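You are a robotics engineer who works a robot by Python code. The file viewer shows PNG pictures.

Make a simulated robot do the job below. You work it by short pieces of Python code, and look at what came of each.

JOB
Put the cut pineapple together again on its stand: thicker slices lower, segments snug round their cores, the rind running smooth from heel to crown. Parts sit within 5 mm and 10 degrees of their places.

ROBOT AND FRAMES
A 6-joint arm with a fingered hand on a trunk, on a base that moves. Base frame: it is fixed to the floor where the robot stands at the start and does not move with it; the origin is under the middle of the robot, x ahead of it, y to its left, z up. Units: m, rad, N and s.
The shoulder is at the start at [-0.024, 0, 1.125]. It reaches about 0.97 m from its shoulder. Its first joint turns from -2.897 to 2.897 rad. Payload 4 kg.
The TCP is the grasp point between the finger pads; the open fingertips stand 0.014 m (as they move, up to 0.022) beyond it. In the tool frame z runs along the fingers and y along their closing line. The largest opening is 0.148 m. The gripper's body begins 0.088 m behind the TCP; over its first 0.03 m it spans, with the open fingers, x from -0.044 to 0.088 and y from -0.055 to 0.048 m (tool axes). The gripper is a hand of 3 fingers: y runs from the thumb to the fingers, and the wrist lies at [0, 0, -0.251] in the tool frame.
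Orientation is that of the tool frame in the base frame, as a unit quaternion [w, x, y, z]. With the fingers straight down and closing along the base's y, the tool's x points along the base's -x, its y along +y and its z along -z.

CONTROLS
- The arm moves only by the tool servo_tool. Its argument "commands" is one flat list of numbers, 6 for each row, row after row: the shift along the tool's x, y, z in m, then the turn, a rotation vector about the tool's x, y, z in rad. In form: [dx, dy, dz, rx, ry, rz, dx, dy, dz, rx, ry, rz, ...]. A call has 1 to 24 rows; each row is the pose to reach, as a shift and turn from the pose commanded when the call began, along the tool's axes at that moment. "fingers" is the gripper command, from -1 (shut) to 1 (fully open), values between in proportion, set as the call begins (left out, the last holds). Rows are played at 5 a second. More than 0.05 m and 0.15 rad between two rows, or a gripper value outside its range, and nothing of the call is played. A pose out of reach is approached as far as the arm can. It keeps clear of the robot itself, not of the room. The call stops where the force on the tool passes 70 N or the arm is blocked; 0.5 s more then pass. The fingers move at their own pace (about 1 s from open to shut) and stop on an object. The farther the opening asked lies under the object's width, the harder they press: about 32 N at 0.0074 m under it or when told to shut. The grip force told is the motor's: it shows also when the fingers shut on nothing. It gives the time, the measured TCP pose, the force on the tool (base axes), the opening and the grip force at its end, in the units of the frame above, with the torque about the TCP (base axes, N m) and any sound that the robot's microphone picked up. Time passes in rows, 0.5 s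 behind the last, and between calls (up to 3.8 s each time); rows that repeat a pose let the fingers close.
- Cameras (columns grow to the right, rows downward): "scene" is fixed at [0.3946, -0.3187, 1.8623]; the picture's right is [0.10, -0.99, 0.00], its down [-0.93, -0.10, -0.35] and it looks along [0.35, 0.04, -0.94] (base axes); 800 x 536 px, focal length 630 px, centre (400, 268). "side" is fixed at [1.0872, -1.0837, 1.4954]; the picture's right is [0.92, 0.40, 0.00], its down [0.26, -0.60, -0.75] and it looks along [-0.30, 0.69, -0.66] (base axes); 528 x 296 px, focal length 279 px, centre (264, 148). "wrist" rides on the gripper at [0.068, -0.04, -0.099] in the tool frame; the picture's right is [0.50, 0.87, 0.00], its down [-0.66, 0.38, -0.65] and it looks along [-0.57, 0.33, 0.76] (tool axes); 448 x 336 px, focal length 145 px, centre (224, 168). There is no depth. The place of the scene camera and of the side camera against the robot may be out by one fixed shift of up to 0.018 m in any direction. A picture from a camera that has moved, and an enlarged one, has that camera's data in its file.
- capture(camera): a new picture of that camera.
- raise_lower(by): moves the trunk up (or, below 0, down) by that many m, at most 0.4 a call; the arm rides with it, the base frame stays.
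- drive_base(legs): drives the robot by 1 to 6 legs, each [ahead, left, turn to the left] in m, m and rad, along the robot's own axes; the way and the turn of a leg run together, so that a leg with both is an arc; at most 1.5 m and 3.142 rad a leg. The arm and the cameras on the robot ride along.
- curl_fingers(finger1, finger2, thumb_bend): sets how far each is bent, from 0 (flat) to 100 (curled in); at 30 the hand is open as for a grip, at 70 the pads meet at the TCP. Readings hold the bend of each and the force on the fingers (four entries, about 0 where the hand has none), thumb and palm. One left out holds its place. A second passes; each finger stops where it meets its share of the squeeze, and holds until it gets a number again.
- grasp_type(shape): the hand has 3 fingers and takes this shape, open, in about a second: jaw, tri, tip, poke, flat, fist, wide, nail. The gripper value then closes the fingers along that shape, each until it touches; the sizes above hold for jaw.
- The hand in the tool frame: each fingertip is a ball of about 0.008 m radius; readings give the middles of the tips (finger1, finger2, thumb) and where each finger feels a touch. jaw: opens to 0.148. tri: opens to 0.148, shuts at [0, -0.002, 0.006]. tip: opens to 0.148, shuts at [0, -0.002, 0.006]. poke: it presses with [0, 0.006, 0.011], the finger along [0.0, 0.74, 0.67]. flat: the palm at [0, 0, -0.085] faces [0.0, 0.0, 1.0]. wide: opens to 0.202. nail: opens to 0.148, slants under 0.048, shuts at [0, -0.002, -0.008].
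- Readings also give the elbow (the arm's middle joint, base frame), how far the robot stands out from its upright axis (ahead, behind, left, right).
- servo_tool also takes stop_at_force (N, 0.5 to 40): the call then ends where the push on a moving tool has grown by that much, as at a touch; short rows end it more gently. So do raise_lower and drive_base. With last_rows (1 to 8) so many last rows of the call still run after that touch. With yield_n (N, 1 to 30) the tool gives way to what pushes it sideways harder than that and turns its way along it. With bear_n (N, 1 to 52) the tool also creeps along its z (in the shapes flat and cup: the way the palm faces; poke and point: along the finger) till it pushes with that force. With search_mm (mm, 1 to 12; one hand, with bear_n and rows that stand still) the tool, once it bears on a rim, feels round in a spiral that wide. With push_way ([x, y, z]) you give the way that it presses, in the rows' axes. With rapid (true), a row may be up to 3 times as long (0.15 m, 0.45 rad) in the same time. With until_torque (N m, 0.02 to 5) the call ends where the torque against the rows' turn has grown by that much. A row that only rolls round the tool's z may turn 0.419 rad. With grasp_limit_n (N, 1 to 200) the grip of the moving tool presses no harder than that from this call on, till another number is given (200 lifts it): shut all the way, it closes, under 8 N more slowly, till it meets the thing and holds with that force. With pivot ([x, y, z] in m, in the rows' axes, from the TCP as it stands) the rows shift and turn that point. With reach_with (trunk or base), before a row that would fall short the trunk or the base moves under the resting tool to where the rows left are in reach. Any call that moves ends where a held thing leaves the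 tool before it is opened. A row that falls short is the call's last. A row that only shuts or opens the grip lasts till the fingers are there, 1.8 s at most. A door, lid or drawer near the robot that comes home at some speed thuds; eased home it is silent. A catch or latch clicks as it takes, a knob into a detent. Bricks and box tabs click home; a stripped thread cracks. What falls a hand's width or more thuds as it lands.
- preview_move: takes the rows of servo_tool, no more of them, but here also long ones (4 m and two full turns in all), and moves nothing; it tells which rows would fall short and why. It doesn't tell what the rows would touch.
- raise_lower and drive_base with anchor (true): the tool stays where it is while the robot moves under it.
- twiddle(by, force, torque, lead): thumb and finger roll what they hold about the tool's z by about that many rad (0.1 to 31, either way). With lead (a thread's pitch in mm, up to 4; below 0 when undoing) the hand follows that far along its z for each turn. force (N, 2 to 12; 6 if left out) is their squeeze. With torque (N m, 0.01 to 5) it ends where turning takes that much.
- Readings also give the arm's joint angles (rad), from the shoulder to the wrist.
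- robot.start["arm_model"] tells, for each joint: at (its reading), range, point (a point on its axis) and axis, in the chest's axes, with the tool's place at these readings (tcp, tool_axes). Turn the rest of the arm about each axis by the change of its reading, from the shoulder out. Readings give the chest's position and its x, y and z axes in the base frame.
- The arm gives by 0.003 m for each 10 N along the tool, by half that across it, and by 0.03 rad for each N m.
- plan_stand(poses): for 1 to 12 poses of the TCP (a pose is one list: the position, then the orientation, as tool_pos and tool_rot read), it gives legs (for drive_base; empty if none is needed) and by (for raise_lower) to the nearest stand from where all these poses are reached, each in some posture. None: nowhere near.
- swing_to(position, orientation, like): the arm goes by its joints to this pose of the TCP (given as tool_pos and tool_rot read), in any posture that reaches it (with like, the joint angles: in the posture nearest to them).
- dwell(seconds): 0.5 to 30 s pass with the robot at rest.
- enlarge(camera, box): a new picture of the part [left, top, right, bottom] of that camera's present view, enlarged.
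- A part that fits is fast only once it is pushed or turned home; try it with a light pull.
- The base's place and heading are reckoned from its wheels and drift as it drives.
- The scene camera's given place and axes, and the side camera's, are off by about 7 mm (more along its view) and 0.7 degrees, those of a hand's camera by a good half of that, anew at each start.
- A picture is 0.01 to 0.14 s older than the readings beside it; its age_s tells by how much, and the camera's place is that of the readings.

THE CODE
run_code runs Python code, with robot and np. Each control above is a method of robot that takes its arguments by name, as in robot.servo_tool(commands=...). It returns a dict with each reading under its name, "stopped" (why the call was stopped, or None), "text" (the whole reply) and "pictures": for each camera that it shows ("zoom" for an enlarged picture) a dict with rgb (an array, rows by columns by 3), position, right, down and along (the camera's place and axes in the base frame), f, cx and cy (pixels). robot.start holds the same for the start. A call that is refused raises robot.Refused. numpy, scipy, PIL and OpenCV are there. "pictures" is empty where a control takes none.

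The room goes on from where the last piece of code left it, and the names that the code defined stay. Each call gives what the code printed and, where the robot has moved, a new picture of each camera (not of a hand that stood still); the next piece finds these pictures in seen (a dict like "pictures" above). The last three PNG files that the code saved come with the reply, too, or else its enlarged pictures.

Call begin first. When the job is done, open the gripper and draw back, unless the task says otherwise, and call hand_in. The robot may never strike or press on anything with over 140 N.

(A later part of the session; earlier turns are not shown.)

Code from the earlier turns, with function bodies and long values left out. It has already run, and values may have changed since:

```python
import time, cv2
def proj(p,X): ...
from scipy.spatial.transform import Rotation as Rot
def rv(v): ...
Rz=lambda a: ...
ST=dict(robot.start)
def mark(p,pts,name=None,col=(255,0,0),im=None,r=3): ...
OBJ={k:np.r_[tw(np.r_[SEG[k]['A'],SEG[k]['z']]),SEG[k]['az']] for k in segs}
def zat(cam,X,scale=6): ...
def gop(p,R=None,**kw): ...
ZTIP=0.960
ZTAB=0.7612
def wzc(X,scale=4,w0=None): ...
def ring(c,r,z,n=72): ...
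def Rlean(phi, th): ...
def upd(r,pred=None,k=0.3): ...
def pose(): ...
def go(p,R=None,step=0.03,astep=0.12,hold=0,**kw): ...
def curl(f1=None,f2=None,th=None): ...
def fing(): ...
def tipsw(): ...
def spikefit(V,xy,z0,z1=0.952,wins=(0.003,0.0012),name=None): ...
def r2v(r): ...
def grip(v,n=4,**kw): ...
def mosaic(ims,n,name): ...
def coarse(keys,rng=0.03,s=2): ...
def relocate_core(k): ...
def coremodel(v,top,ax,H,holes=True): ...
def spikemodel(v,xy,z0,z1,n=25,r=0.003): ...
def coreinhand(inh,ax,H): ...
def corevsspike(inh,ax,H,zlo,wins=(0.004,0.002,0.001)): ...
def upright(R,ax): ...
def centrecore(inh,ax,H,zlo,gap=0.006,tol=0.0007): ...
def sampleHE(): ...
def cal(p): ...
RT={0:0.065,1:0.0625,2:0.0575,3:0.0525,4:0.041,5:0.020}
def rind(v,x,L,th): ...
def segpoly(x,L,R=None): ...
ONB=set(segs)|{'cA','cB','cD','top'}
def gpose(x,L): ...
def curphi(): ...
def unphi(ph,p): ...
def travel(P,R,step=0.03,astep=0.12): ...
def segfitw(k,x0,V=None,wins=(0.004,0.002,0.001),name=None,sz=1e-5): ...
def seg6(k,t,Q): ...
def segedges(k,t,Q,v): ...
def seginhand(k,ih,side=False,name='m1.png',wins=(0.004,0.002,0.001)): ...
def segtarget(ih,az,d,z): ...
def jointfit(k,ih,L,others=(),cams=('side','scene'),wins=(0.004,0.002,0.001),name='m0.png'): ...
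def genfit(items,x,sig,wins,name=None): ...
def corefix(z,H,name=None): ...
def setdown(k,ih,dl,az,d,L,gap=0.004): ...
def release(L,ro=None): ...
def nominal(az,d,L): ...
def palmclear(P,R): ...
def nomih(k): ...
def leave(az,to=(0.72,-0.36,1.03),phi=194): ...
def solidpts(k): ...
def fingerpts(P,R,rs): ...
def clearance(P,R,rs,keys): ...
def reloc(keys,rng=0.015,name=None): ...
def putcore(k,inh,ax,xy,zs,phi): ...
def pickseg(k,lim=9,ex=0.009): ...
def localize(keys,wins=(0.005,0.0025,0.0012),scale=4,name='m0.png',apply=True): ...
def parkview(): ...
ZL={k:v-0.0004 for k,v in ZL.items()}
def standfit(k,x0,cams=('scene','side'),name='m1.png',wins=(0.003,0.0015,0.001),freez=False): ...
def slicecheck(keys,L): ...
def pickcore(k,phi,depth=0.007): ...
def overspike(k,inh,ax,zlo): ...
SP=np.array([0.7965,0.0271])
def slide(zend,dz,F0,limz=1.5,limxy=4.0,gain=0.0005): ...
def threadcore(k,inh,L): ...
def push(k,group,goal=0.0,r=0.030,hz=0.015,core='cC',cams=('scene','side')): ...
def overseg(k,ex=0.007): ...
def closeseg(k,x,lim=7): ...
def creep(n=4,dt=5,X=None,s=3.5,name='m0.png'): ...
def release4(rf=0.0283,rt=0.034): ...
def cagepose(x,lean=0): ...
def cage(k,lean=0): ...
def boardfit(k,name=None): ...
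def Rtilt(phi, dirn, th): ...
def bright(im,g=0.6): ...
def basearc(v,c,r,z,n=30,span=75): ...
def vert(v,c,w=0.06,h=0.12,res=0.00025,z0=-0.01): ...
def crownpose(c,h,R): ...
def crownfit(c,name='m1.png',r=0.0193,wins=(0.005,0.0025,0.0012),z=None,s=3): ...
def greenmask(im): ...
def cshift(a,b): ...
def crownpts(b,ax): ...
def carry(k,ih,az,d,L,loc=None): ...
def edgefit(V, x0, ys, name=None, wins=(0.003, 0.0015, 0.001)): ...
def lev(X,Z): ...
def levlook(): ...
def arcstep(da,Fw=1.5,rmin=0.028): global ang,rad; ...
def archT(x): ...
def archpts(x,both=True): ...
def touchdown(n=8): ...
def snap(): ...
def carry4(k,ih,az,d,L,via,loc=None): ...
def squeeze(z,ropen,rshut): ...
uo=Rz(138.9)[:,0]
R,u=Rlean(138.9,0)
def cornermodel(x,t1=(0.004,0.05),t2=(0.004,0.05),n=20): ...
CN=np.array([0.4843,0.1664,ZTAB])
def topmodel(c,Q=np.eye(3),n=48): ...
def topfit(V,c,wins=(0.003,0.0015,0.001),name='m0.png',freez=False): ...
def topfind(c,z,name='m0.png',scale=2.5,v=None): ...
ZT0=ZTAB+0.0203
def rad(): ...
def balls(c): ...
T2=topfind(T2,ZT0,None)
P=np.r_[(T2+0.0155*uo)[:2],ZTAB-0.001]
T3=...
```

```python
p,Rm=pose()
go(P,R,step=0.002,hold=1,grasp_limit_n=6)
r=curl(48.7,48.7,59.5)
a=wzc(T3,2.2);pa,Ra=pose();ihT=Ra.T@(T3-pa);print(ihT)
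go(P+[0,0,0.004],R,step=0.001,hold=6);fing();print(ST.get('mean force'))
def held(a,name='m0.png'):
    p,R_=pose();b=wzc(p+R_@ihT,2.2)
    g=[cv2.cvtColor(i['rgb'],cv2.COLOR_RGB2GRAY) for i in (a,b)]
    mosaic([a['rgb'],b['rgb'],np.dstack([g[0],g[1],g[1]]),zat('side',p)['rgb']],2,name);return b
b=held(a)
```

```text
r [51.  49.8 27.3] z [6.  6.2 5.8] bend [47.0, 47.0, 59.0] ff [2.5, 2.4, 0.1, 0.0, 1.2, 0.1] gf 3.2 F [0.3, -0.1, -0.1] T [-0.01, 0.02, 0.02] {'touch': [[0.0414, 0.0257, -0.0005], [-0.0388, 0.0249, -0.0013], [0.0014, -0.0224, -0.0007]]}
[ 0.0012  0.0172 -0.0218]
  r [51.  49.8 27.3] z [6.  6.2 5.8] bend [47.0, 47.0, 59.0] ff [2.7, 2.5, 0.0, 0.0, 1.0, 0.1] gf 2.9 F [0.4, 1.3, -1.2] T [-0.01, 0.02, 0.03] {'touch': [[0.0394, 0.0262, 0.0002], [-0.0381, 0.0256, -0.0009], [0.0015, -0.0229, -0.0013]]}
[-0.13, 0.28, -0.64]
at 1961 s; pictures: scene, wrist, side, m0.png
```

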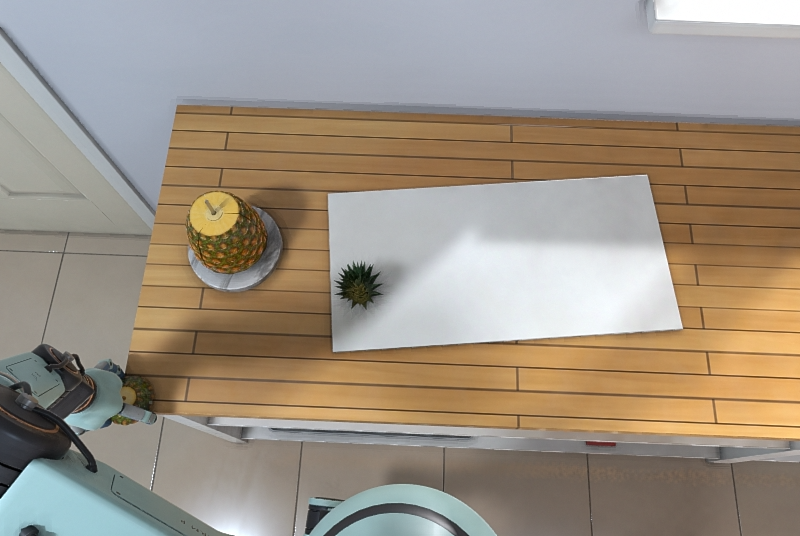

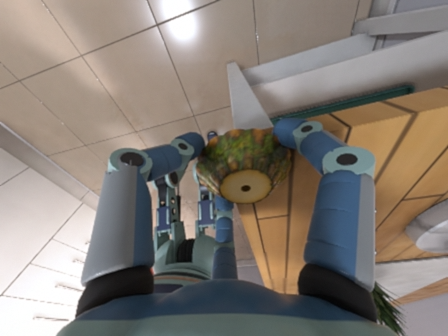

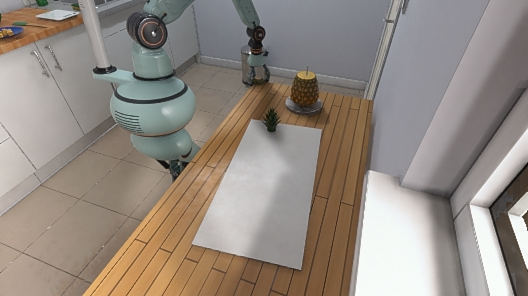

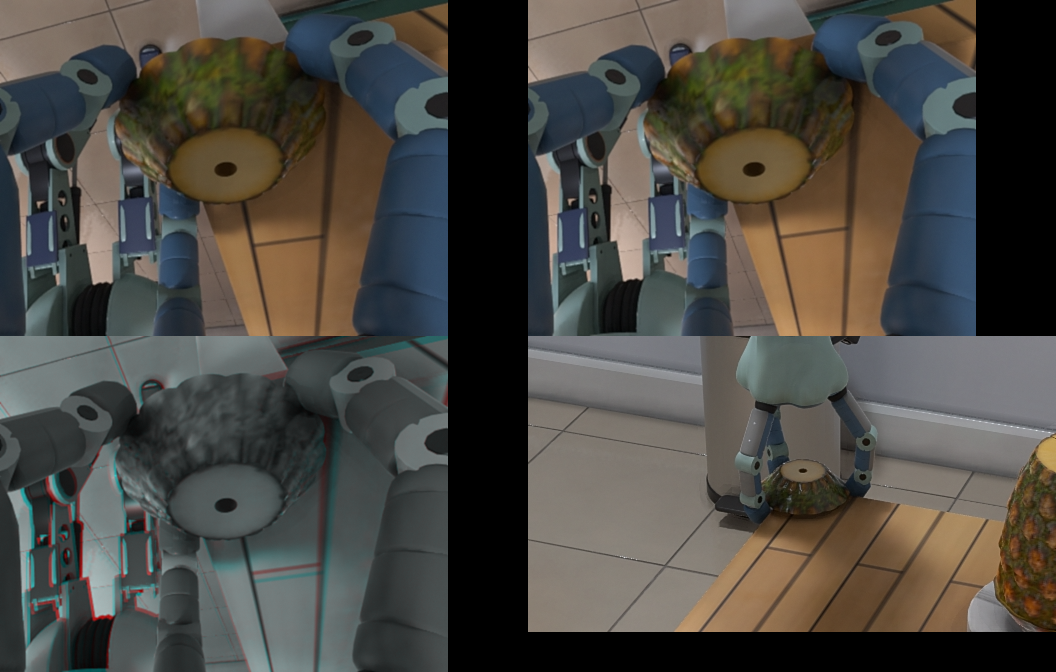

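```python
r=upd(robot.dwell(seconds=8),k=0);fing();print(r['mean force'])
b=held(a,'m1.png')
assert min(r['finger forces'][:2])>1.3
go(P+[0,0,0.020],R,step=0.003);fing()
go(P+[0,0,0.020]-0.12*uo,R,step=0.007,stop_at_force=4);fing();assert not ST['stopped']
b=held(a)
```

```text
r [51.  49.8 27.3] z [6.  6.2 5.8] bend [47.0, 47.0, 59.0] ff [2.7, 2.5, 0.0, 0.0, 1.0, 0.0] gf 3.4 F [0.0, 0.1, -1.0] T [0.0, -0.01, 0.07] {'touch': [[0.0401, 0.0259, 0.0005], [-0.0392, 0.0249, -0.001], [0.0014, -0.0229, -0.0004]]}
[0.02, 0.22, -0.6]
  r [51.  49.8 27.3] z [6.  6.2 5.8] bend [47.0, 47.0, 59.0] ff [2.5, 2.5, 0.0, 0.0, 0.9, 0.1] gf 2.8 F [-0.8, 0.0, -0.2] T [0.03, 0.0, 0.02] {'touch': [[0.0414, 0.0268, -0.0002], [-0.0394, 0.0244, -0.001], [0.0005, -0.0233, -0.0012]]}
  r [51.  49.8 27.3] z [6.  6.2 5.8] bend [47.0, 47.0, 59.0] ff [2.5, 2.4, 0.0, 0.0, 1.0, 0.0] gf 2.9 F [0.4, 0.9, 0.0] T [0.05, -0.03, 0.03] {'touch': [[0.0412, 0.0265, 0.0004], [-0.0393, 0.0248, -0.0007], [0.0011, -0.0229, -0.0013]]}
at 1976 s; pictures: scene, wrist, side, m1.png, m0.png
```

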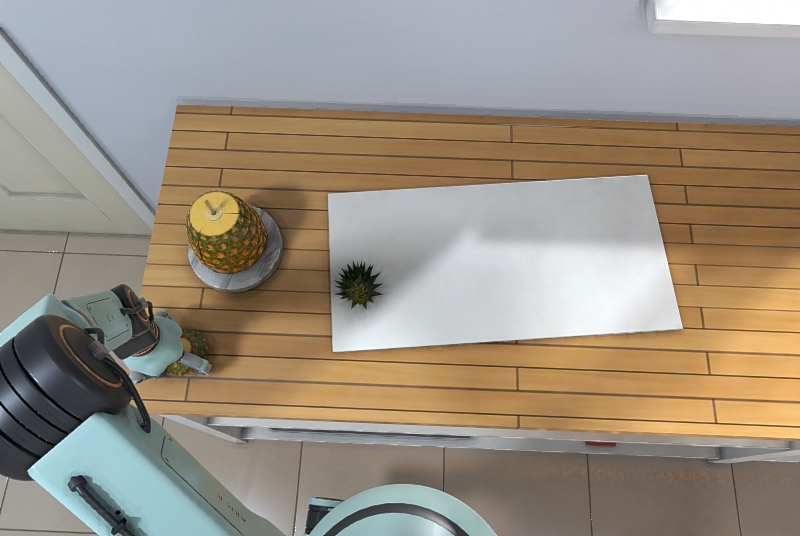

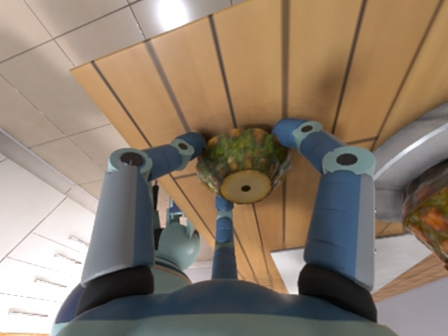

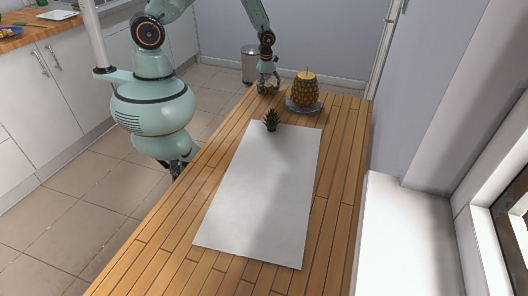

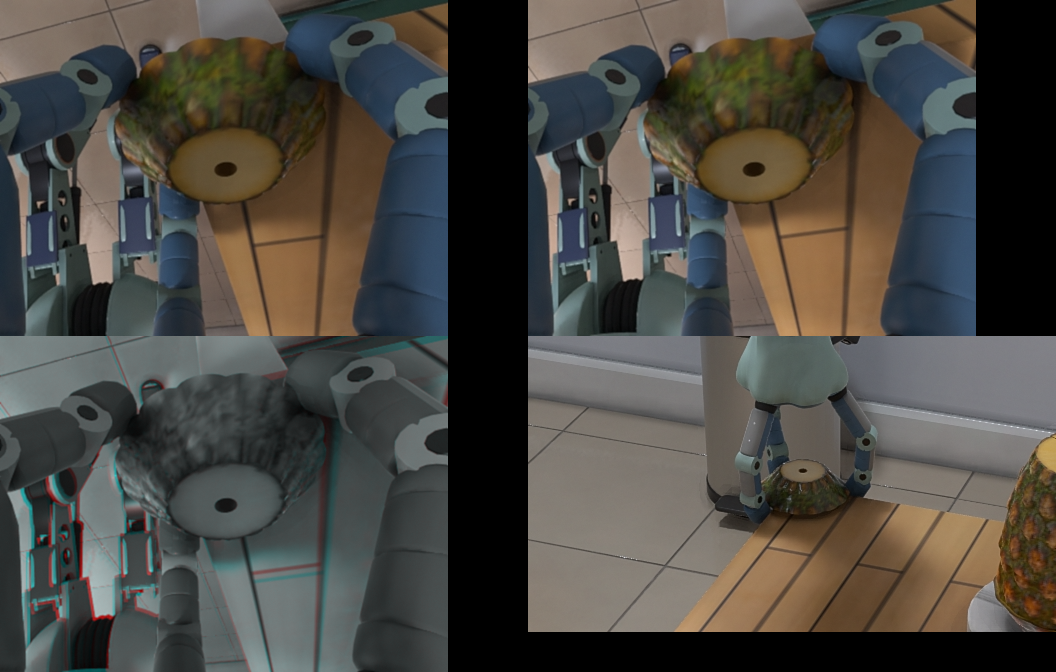

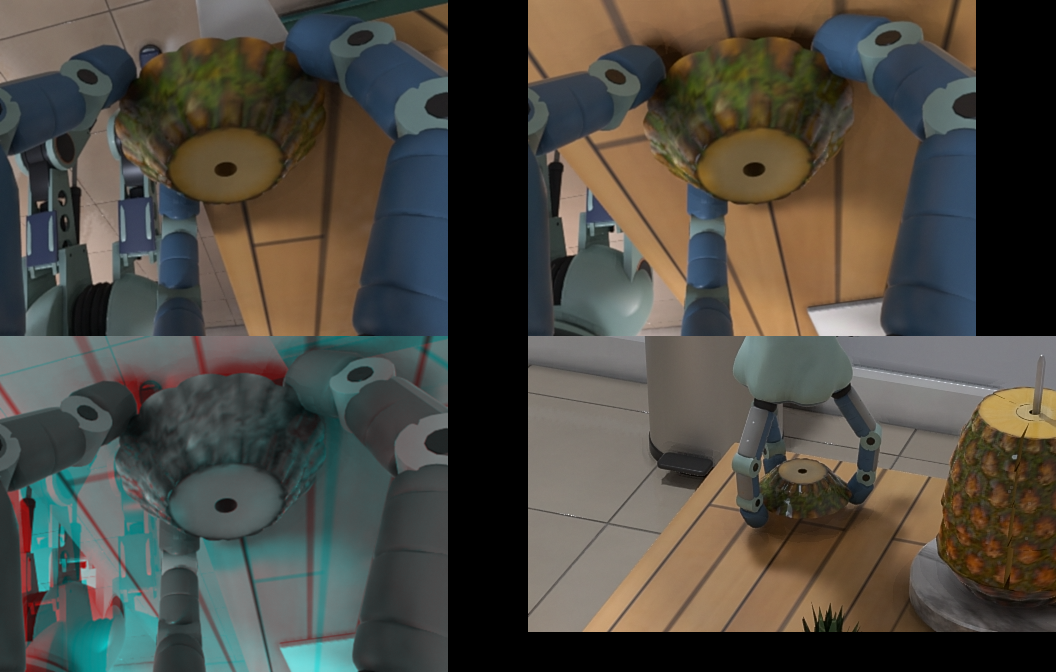

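```python
def topinhand(ihT,ihA,cams=('side','scene'),wins=(0.003,0.0015,0.001),name='m0.png',spike=True):
    p,R_=pose();c0=p+R_@ihT;A0=R_@ihA
    Q0=Rot.align_vectors([A0],[[0,0,1]])[0].as_matrix()
    vw=wzc(c0,2.0);V=[zat(cm,c0-[0,0,0.015]) for cm in cams]
    def M(x,world):return topmodel(c0+x[:3]+(x[5:8] if world else 0),rv([x[3],x[4],0])@Q0)
    items=[(vw,lambda x:M(x,False),True)]+[(v,lambda x:M(x,True),True) for v in V]
    x,info=genfit(items,np.zeros(8),[0.001,0.001,0.001,0.03,0.03,0.003,0.003,0.001],wins,name)
    c=c0+x[:3];A=rv([x[3],x[4],0])@A0
    bot=c+x[5:8]-0.02*A
    print('shift',np.round(x[:3]*1000,1),'axis',A,'delta',np.round(x[5:8]*1000,1),info)
    print('   bottom off: by hand',np.round(((c-0.02*A)[:2]-SP)*1000,1),'by fixed cams',np.round((bot[:2]-SP)*1000,1),'z %.4f'%bot[2])
    return R_.T@(c-p),R_.T@A,x[5:8]
ihA=np.array([0,0,-1.0])
p,_=pose()
go([0.64,0.0,0.80],R,step=0.012);go([0.66,-0.01,0.985],R,step=0.012);fing()
uc=Rz(78.9)[:,0]
gop(np.r_[SP,0.985]-0.055*uc,R,step=0.01);fing()
a1,a2,dl=topinhand(ihT,ihA)
v=wzc(np.r_[SP,0.935],3)
mosaic([mark(v,np.vstack([spikemodel(v,SP,0.922,0.95,12)[0],[np.r_[SP,ZTIP]]]),r=0.7)],1,'m1.png')
```

```text
r [51.  49.8 26.6] z [6.  6.2 5.9] bend [47.0, 48.0, 59.0] ff [2.3, 2.3, 0.0, 0.0, 0.8, 0.1] gf 3.0 F [0.4, 0.5, -0.5] T [-0.02, 0.0, 0.0] {'touch': [[0.0409, 0.0257, -0.0008], [-0.0392, 0.0252, -0.0005], [0.0003, -0.0227, -0.0019]]}
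  r [51.  49.8 26.6] z [6.  6.2 5.9] bend [47.0, 48.0, 59.0] ff [2.4, 2.4, 0.1, 0.1, 0.9, 0.0] gf 2.8 F [0.3, 0.0, -0.9] T [0.03, 0.03, 0.01] {'touch': [[0.0409, 0.0256, -0.001], [-0.0391, 0.0248, -0.0015], [0.0012, -0.0227, -0.0014]]}
shift [ 0.6 -2.  -0.5] axis [ 0.0085 -0.0286  0.9996] delta [-0.5  1.8 -1.1] n [58, 64, 19] med 0.37 inl 0.86
   bottom off: by hand [  4.1 -66.8] by fixed cams [  3.6 -64.9] z 0.9852
at 1985 s; pictures: scene, wrist, side, m0.png, m1.png
```

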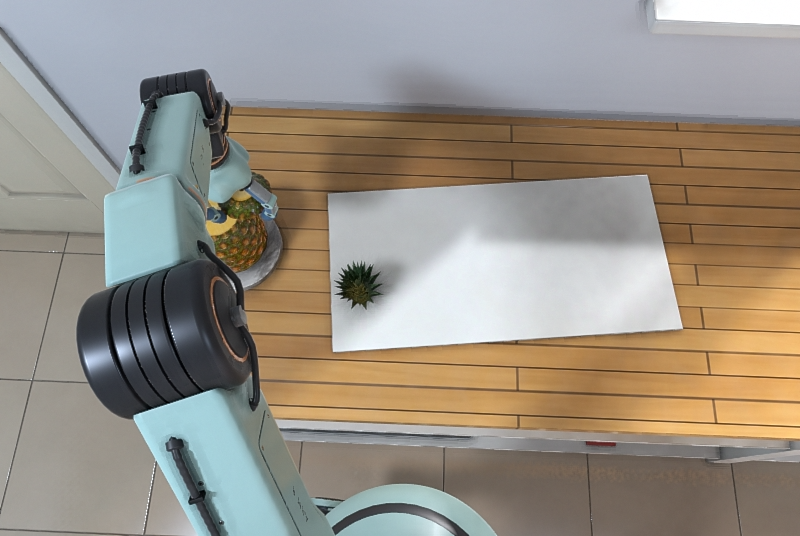

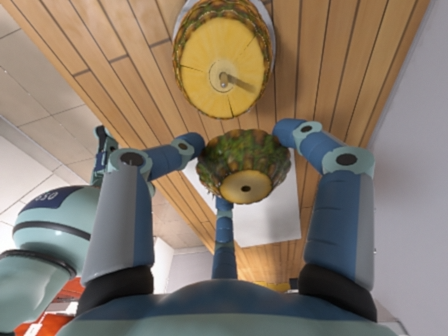

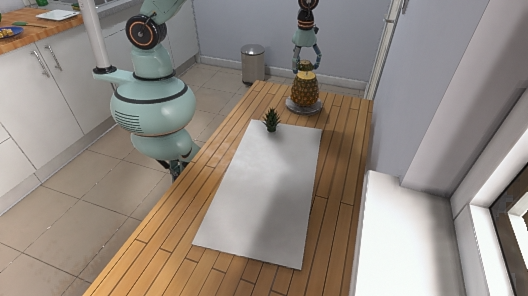

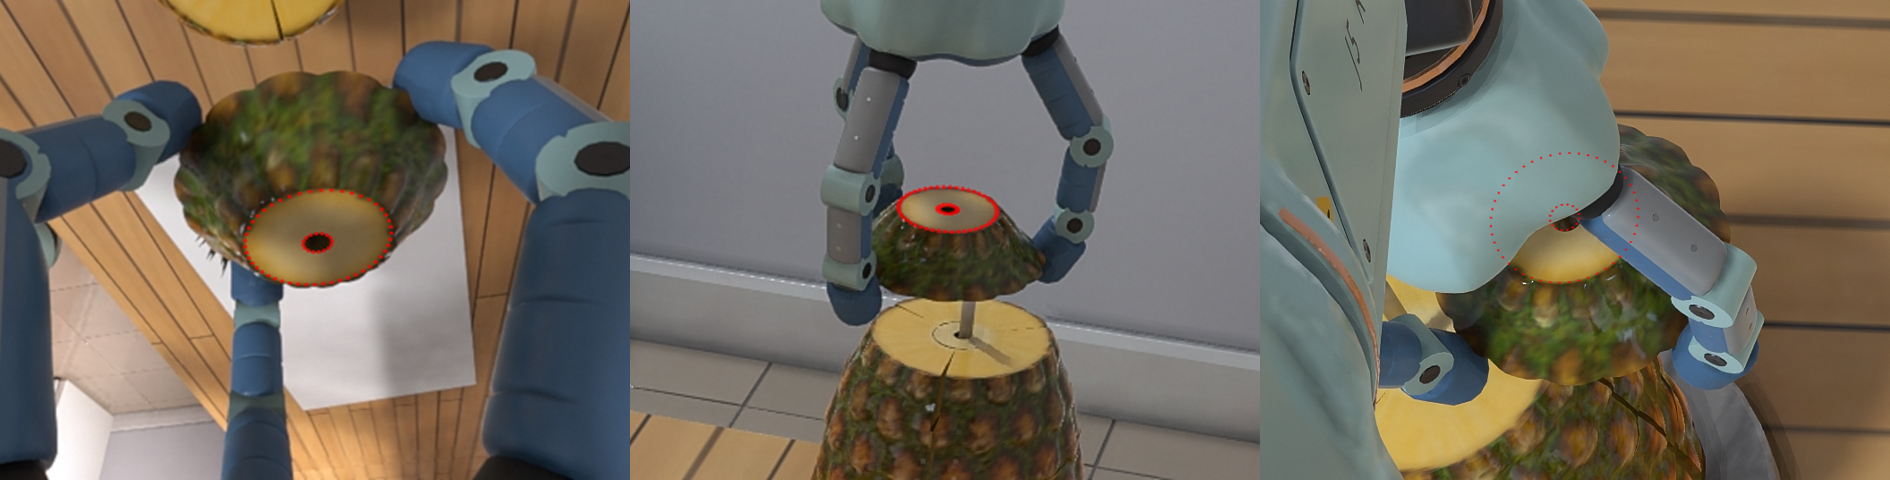

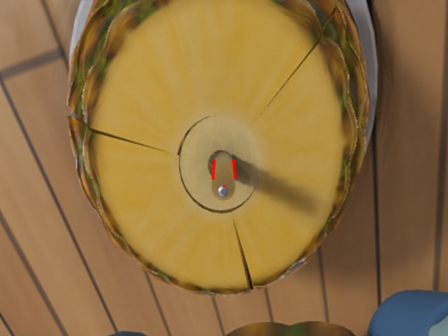

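```python
ihT,ihA=a1,a2;dl=np.array([0.0,0.0014,-0.0005])
def toppose(z,dl):
    A=R@ihA;Rn=Rot.align_vectors([[0,0,1]],[A])[0].as_matrix()@R
    return np.r_[SP,z+0.02]-dl-Rn@ihT,Rn
Pt,Rt=toppose(0.985,dl);print(Pt,Rt[:,2])
go(Pt,Rt,step=0.008,astep=0.02)
Pt,Rt=toppose(ZTIP+0.006,dl)
go(Pt,Rt,step=0.003,stop_at_force=2.5);assert not ST['stopped'];gop(Pt,Rt,step=0.002);fing()
a1,a2,d2=topinhand(ihT,ihA)
v=zat('side',np.r_[SP,0.94]);print(spikefit([v],SP,0.922) if 0 else '')
mosaic([cv2.resize(mark(v,np.vstack([spikemodel(v,SP,0.922,0.95,12)[0],[np.r_[SP,ZTIP]]]),r=0.5),None,fx=2,fy=2,interpolation=cv2.INTER_CUBIC)],1,'m1.png')
```

```text
[0.7823 0.0375 0.9837] [ 0.0086 -0.0286 -0.9996]
  r [51.  48.9 26.6] z [6.  5.3 5.9] bend [47.0, 48.0, 59.0] ff [2.3, 2.2, 0.0, 0.1, 0.8, 0.0] gf 2.7 F [0.3, 0.2, 0.5] T [-0.01, 0.01, -0.01] {'touch': [[0.0414, 0.0263, -0.0009], [-0.0388, 0.0251, -0.0006], [0.001, -0.0232, -0.0021]]}
shift [0.1 0.1 0.2] axis [ 0.0117 -0.007   0.9999] delta [-1.   2.1  0.1] n [48, 63, 22] med 0.32 inl 0.88
   bottom off: by hand [-0.1 -1. ] by fixed cams [-1.1  1.1] z 0.9665
at 1989 s; pictures: scene, wrist, side, m0.png, m1.png
```

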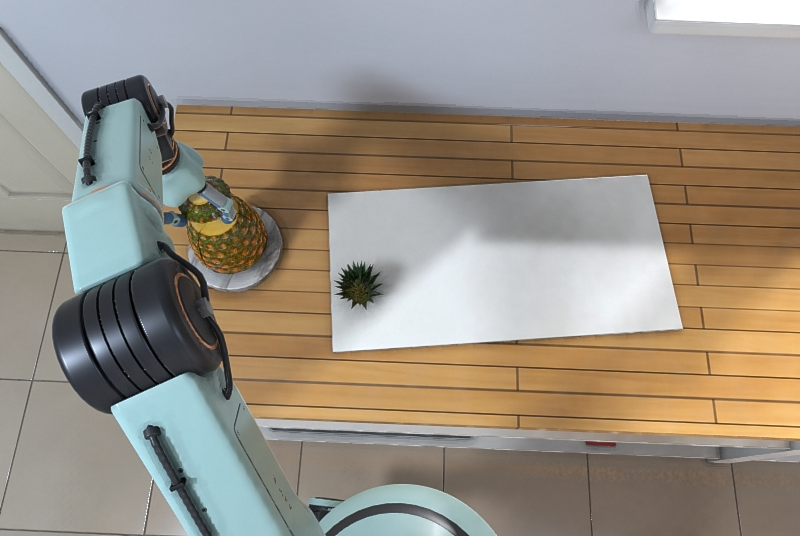

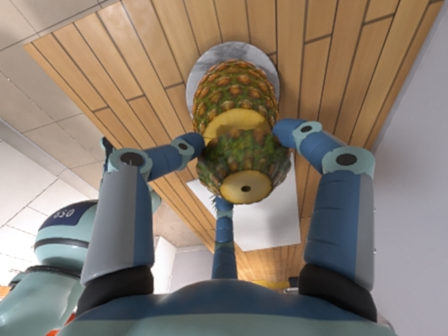

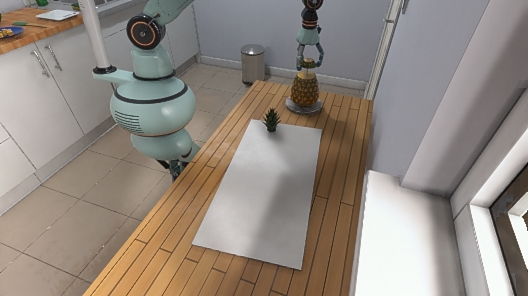

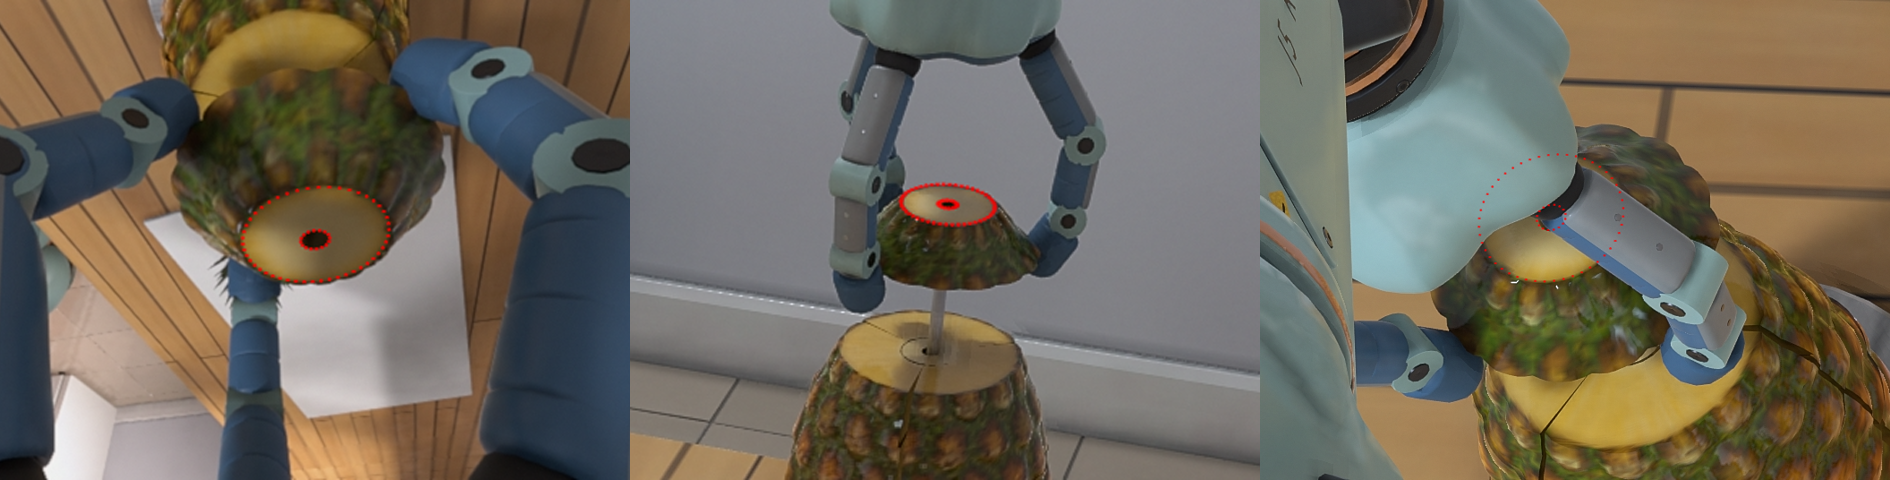

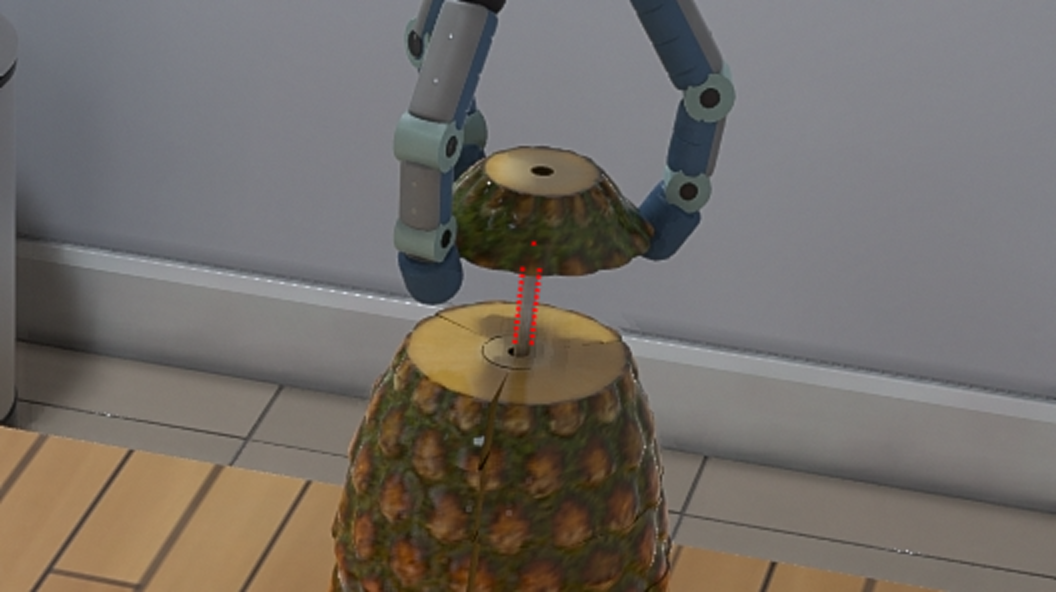

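```python
Pt=Pt+[0.0004,-0.0005,0];gop(Pt,Rt,step=0.002)
r=upd(robot.dwell(seconds=2),k=0);F0=np.array(r['mean force']);print(F0)
a=wzc(pose()[0]+pose()[1]@ihT,2.2)
ok=True
for i in range(1,12):
    r=go(Pt-[0,0,0.0025*i],Rt,step=0.0013,hold=5);F=np.array(r['mean force'])-F0
    print(i,'zb %.4f'%(ZTIP+0.006-0.0025*i),np.round(F,1),r['finger forces'])
    if F[2]>0.7 or np.hypot(*F[:2])>1.5:ok=False;break
b=held(a)
```

```text
[ 0.07 -0.13 -0.57]
1 zb 0.9635 [-0.1  0.2  0.1] [2.2, 2.2, 0.0, 0.0, 0.9, 0.0]
2 zb 0.9610 [ 0.1  0.1 -0.1] [2.3, 2.2, 0.1, 0.0, 0.9, 0.0]
3 zb 0.9585 [ 0.2  0.3 -0.2] [2.3, 2.1, 0.1, 0.1, 0.9, 0.0]
4 zb 0.9560 [-0.2  0.1 -0.1] [2.2, 2.2, 0.0, 0.0, 0.9, 0.0]
5 zb 0.9535 [-0.  -0.1 -0.1] [2.3, 2.3, 0.0, 0.0, 0.7, 0.0]
6 zb 0.9510 [ 0.2  0.1 -0.1] [2.3, 2.2, 0.0, 0.0, 0.8, 0.1]
7 zb 0.9485 [-0.2  0.2 -0.2] [2.3, 2.2, 0.0, 0.1, 0.9, 0.1]
8 zb 0.9460 [-0.2  0.1 -0.1] [2.3, 2.2, 0.0, 0.0, 0.9, 0.1]
9 zb 0.9435 [-0.4  0.3 -0.1] [2.3, 2.1, 0.0, 0.0, 0.9, 0.1]
10 zb 0.9410 [-0.6 -0.2 -0.1] [2.1, 2.3, 0.0, 0.0, 0.8, 0.0]
11 zb 0.9385 [0.2 0.1 0.1] [2.3, 2.0, 0.0, 0.0, 0.9, 0.0]
at 2009 s; pictures: scene, wrist, side, m0.png
```

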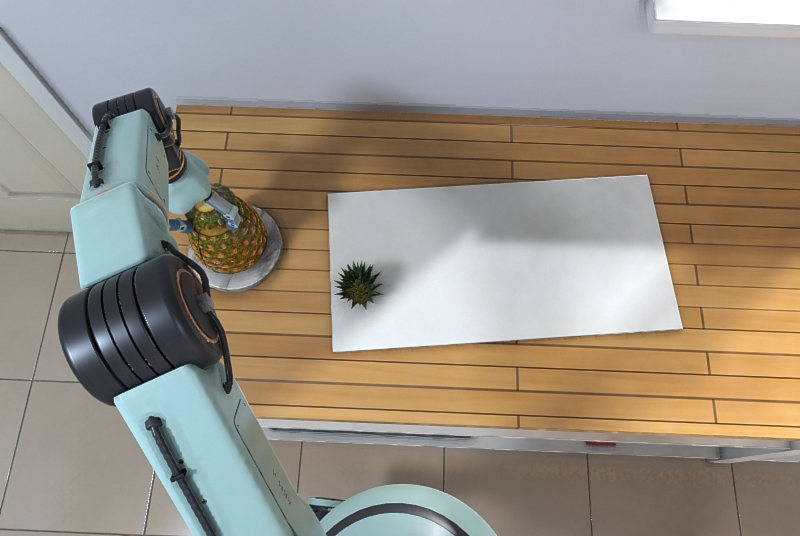

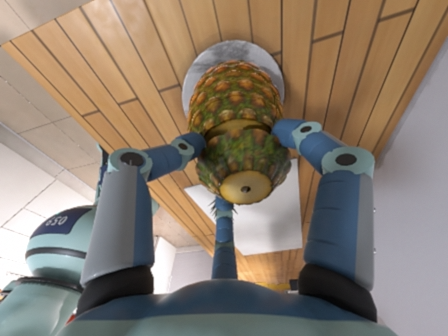

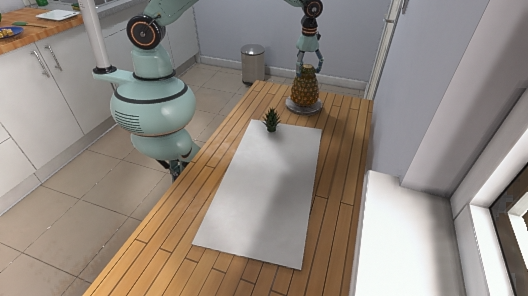

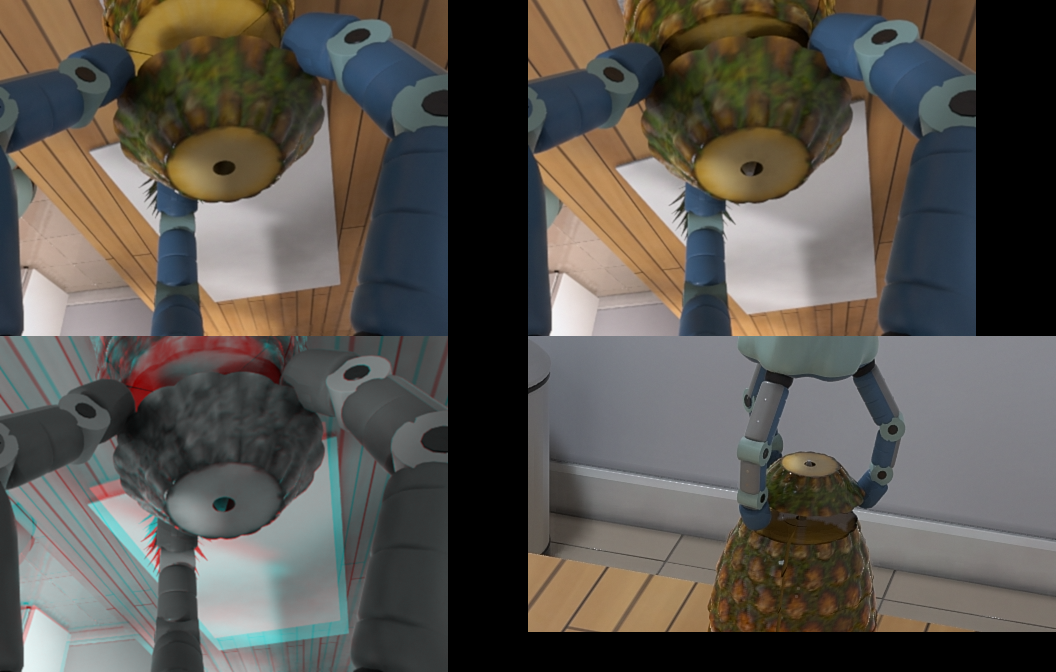

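```python
Pz=Pt-[0,0,0.0275]
def gapinfo():
    c=SP+np.array([-0.0017,-0.0013])
    print('   balls',['rho %.1f h %.1f clr %.1f'%(np.hypot(*(t[:2]+dl[:2]-c))*1000,(t[2]-ZL[4])*1000,(np.hypot(np.hypot(*(t[:2]+dl[:2]-c))-0.041,t[2]-ZL[4])-0.008)*1000) for t in tipsw()])
gapinfo()
Pz=Pz-[0,0,0.003];r=go(Pz,Rt,step=0.001,hold=5);print(np.array(r['mean force'])-F0);gapinfo()
curl(46,46,58.3);gapinfo()
b=held(a)
```

```text
balls ['rho 46.2 h 12.7 clr 5.7', 'rho 41.3 h 15.2 clr 7.2', 'rho 43.9 h 12.5 clr 4.8']
[ 0.04  0.21 -0.13]
   balls ['rho 46.1 h 10.2 clr 3.4', 'rho 41.5 h 12.0 clr 4.0', 'rho 43.8 h 9.8 clr 2.2']
  r [52.4 52.3 30.1] z [6.1 6.5 6.7] bend [46.0, 46.0, 58.0] ff [1.9, 0.6, 0.0, 0.0, 1.0, 0.1] gf 1.4 F [0.3, 1.8, 0.6] T [0.02, 0.01, 0.02] {'touch': [[0.0412, 0.0267, -0.0019], [-0.0378, 0.0251, 0.009], [0.0017, -0.0231, 0.0048]]}
   balls ['rho 47.4 h 9.8 clr 3.7', 'rho 44.9 h 10.8 clr 3.5', 'rho 47.2 h 8.8 clr 2.8']
at 2012 s; pictures: scene, wrist, side, m0.png
```

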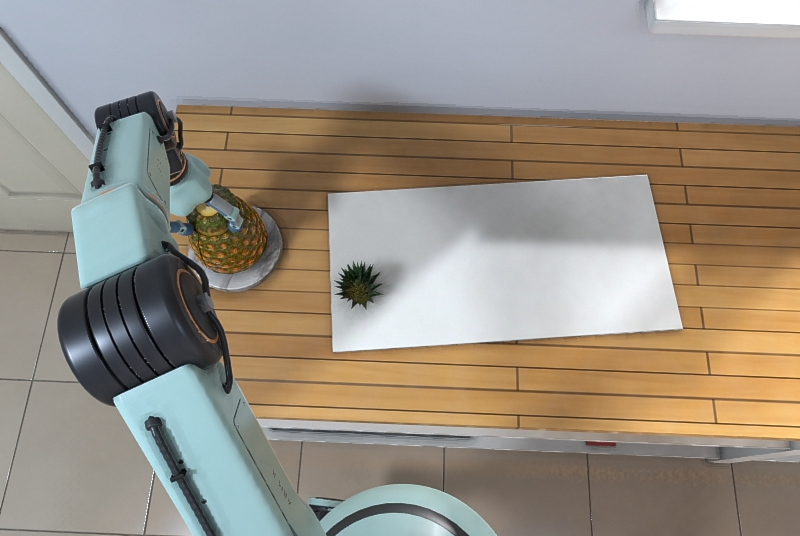

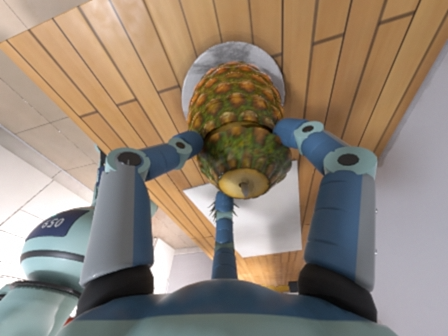

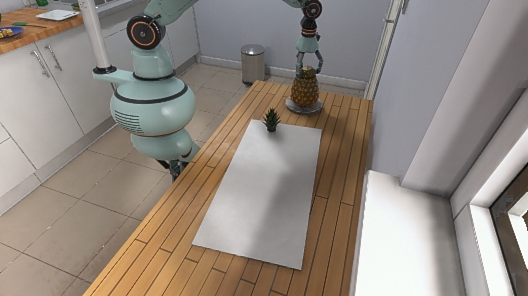

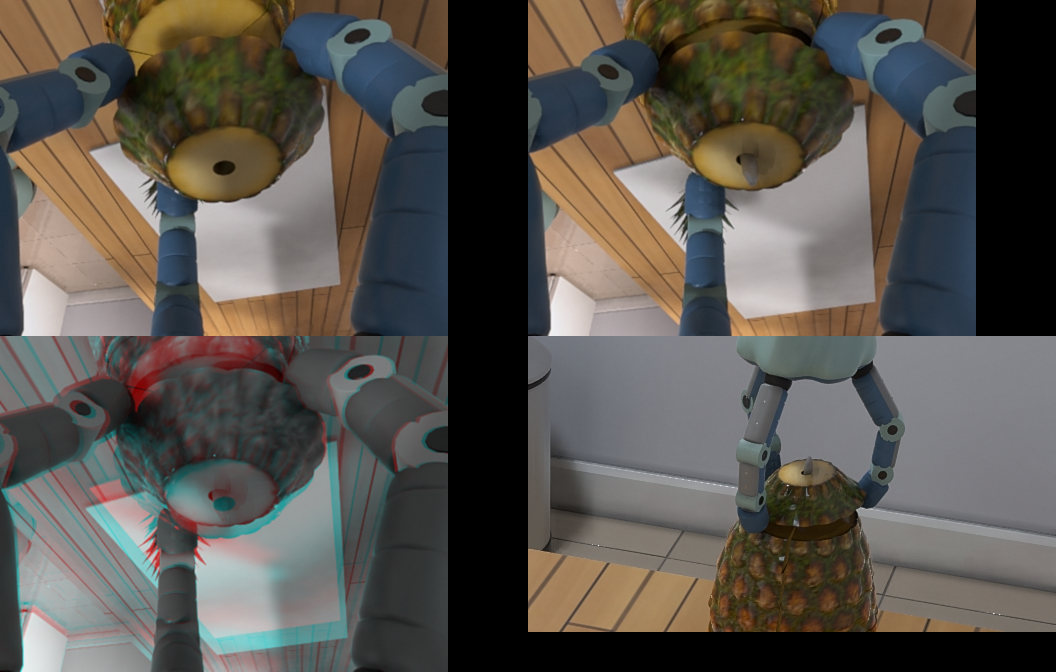

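```python
curl(44.5,45,57);gapinfo()
curl(43,43.5,55);gapinfo()
curl(40,40,52);gapinfo()
b=held(a)
```

```text
r [56.2 54.9 32.4] z [5.8 6.3 6.5] bend [44.0, 45.0, 57.0] ff [0.0, 0.0, 0.0, 0.0, 0.0, 0.0] gf 0.0 F [-0.4, 0.1, 0.0] T [-0.01, 0.01, 0.02] {}
   balls ['rho 50.7 h 10.2 clr 6.1', 'rho 47.2 h 10.9 clr 4.6', 'rho 49.5 h 8.9 clr 4.3']
  r [57.8 57.9 36.5] z [5.1 5.6 6.1] bend [43.0, 43.0, 55.0] ff [0.0, 0.1, 0.0, 0.0, 0.0, 0.1] gf 0.0 F [0.4, -0.2, 0.8] T [-0.01, 0.02, 0.02] {}
   balls ['rho 52.5 h 10.8 clr 7.8', 'rho 50.5 h 11.6 clr 7.0', 'rho 53.6 h 9.1 clr 7.6']
  r [62.8 63.5 41.7] z [5.1 5.6 5.6] bend [40.0, 40.0, 52.0] ff [0.0, 0.1, 0.0, 0.0, 0.0, 0.0] gf 0.0 F [0.4, -0.9, -0.2] T [-0.03, -0.02, 0.02] {}
   balls ['rho 57.5 h 10.7 clr 11.6', 'rho 55.8 h 11.7 clr 10.8', 'rho 58.8 h 9.5 clr 12.2']
at 2015 s; pictures: scene, wrist, side, m0.png
```

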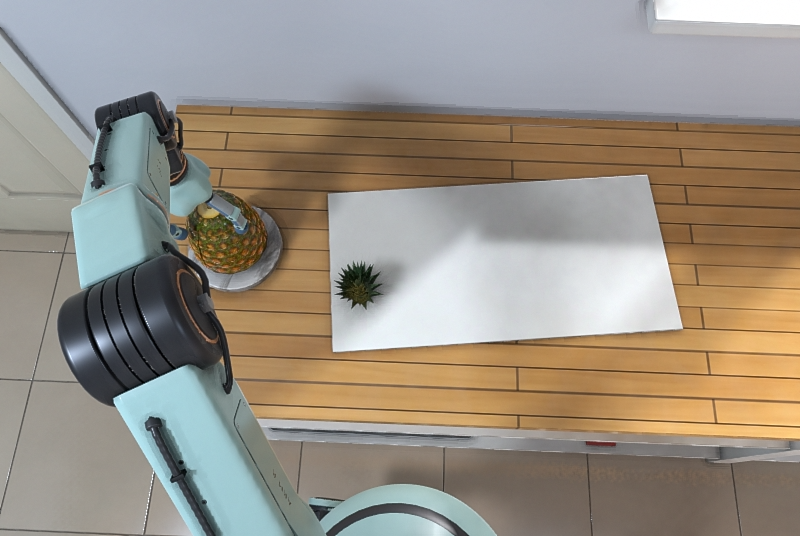

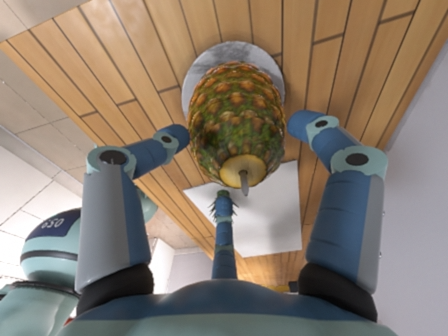

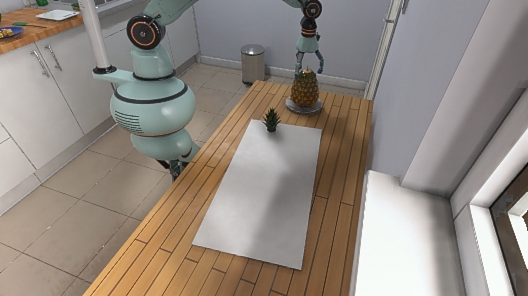

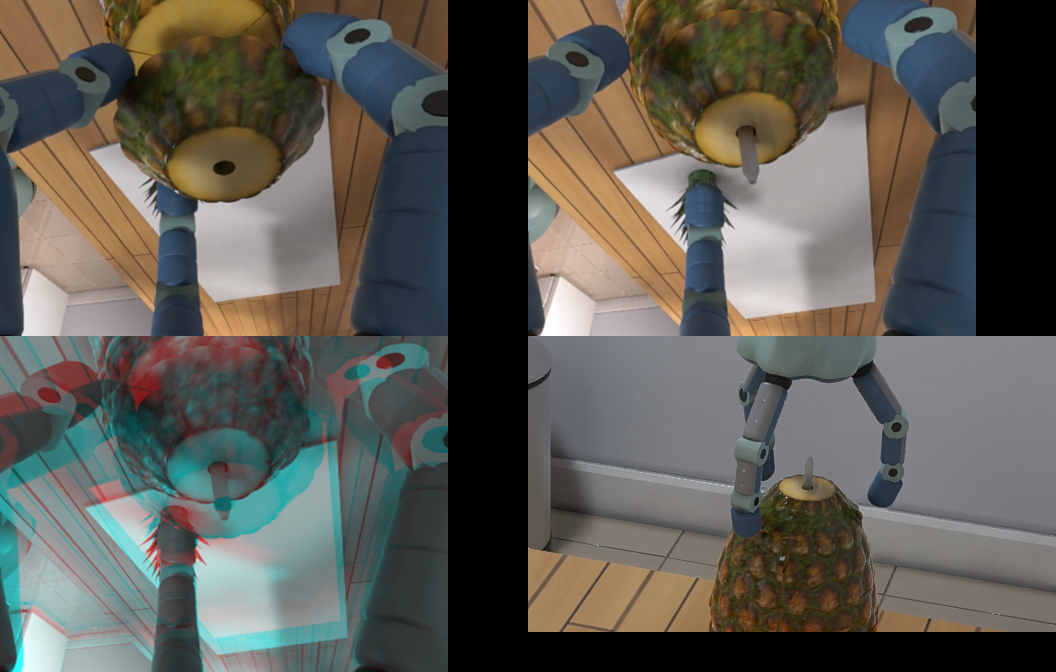

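```python
go(np.r_[pose()[0][:2],1.02],Rt,step=0.012);ONB.discard('top')
travel((0.72,-0.33,1.03),Rlean(194,0)[0])
s=spikefit([zat('scene',np.r_[SP,0.945]),zat('side',np.r_[SP,0.945])],SP,0.941);print(s,SP)
c=np.r_[SP,ZL[5]];V=[zat('scene',c),zat('side',c)]
x=topfit(V,c,freez=True,name='m1.png');print((x-c)*1000);OBJ['top'][:3]=x
V=[zat('scene',np.r_[SP,0.87]),zat('side',np.r_[SP,0.865])]
ims=[]
for v in V:
    big=dict(v);im=v['rgb']
    pts=np.vstack([ring(SP,RT[L],ZL[L],60) for L in range(6)])
    k=2 if im.shape[0]>400 else 3
    im=cv2.resize(im,None,fx=k,fy=k,interpolation=cv2.INTER_CUBIC);uv=proj(v,pts)*k
    for q in uv:cv2.circle(im,(int(q[0]*8),int(q[1]*8)),10,(255,0,0),-1,cv2.LINE_AA,3)
    w=im.shape[1];ims.append(im[:,w//2-480:w//2+480])
mosaic(ims,2,'m0.png')
```

```text
spike [0.7965 0.0274 0.003 ] [50, 50] med 0.09
[0.7965 0.0274] [0.7965 0.0271]
top [0.7961 0.0271 0.9379] n [61, 63] med 0.48 inl 0.92
[-0.403   0.0269 -0.7281]
at 2020 s; pictures: scene, wrist, side, m1.png, m0.png
```

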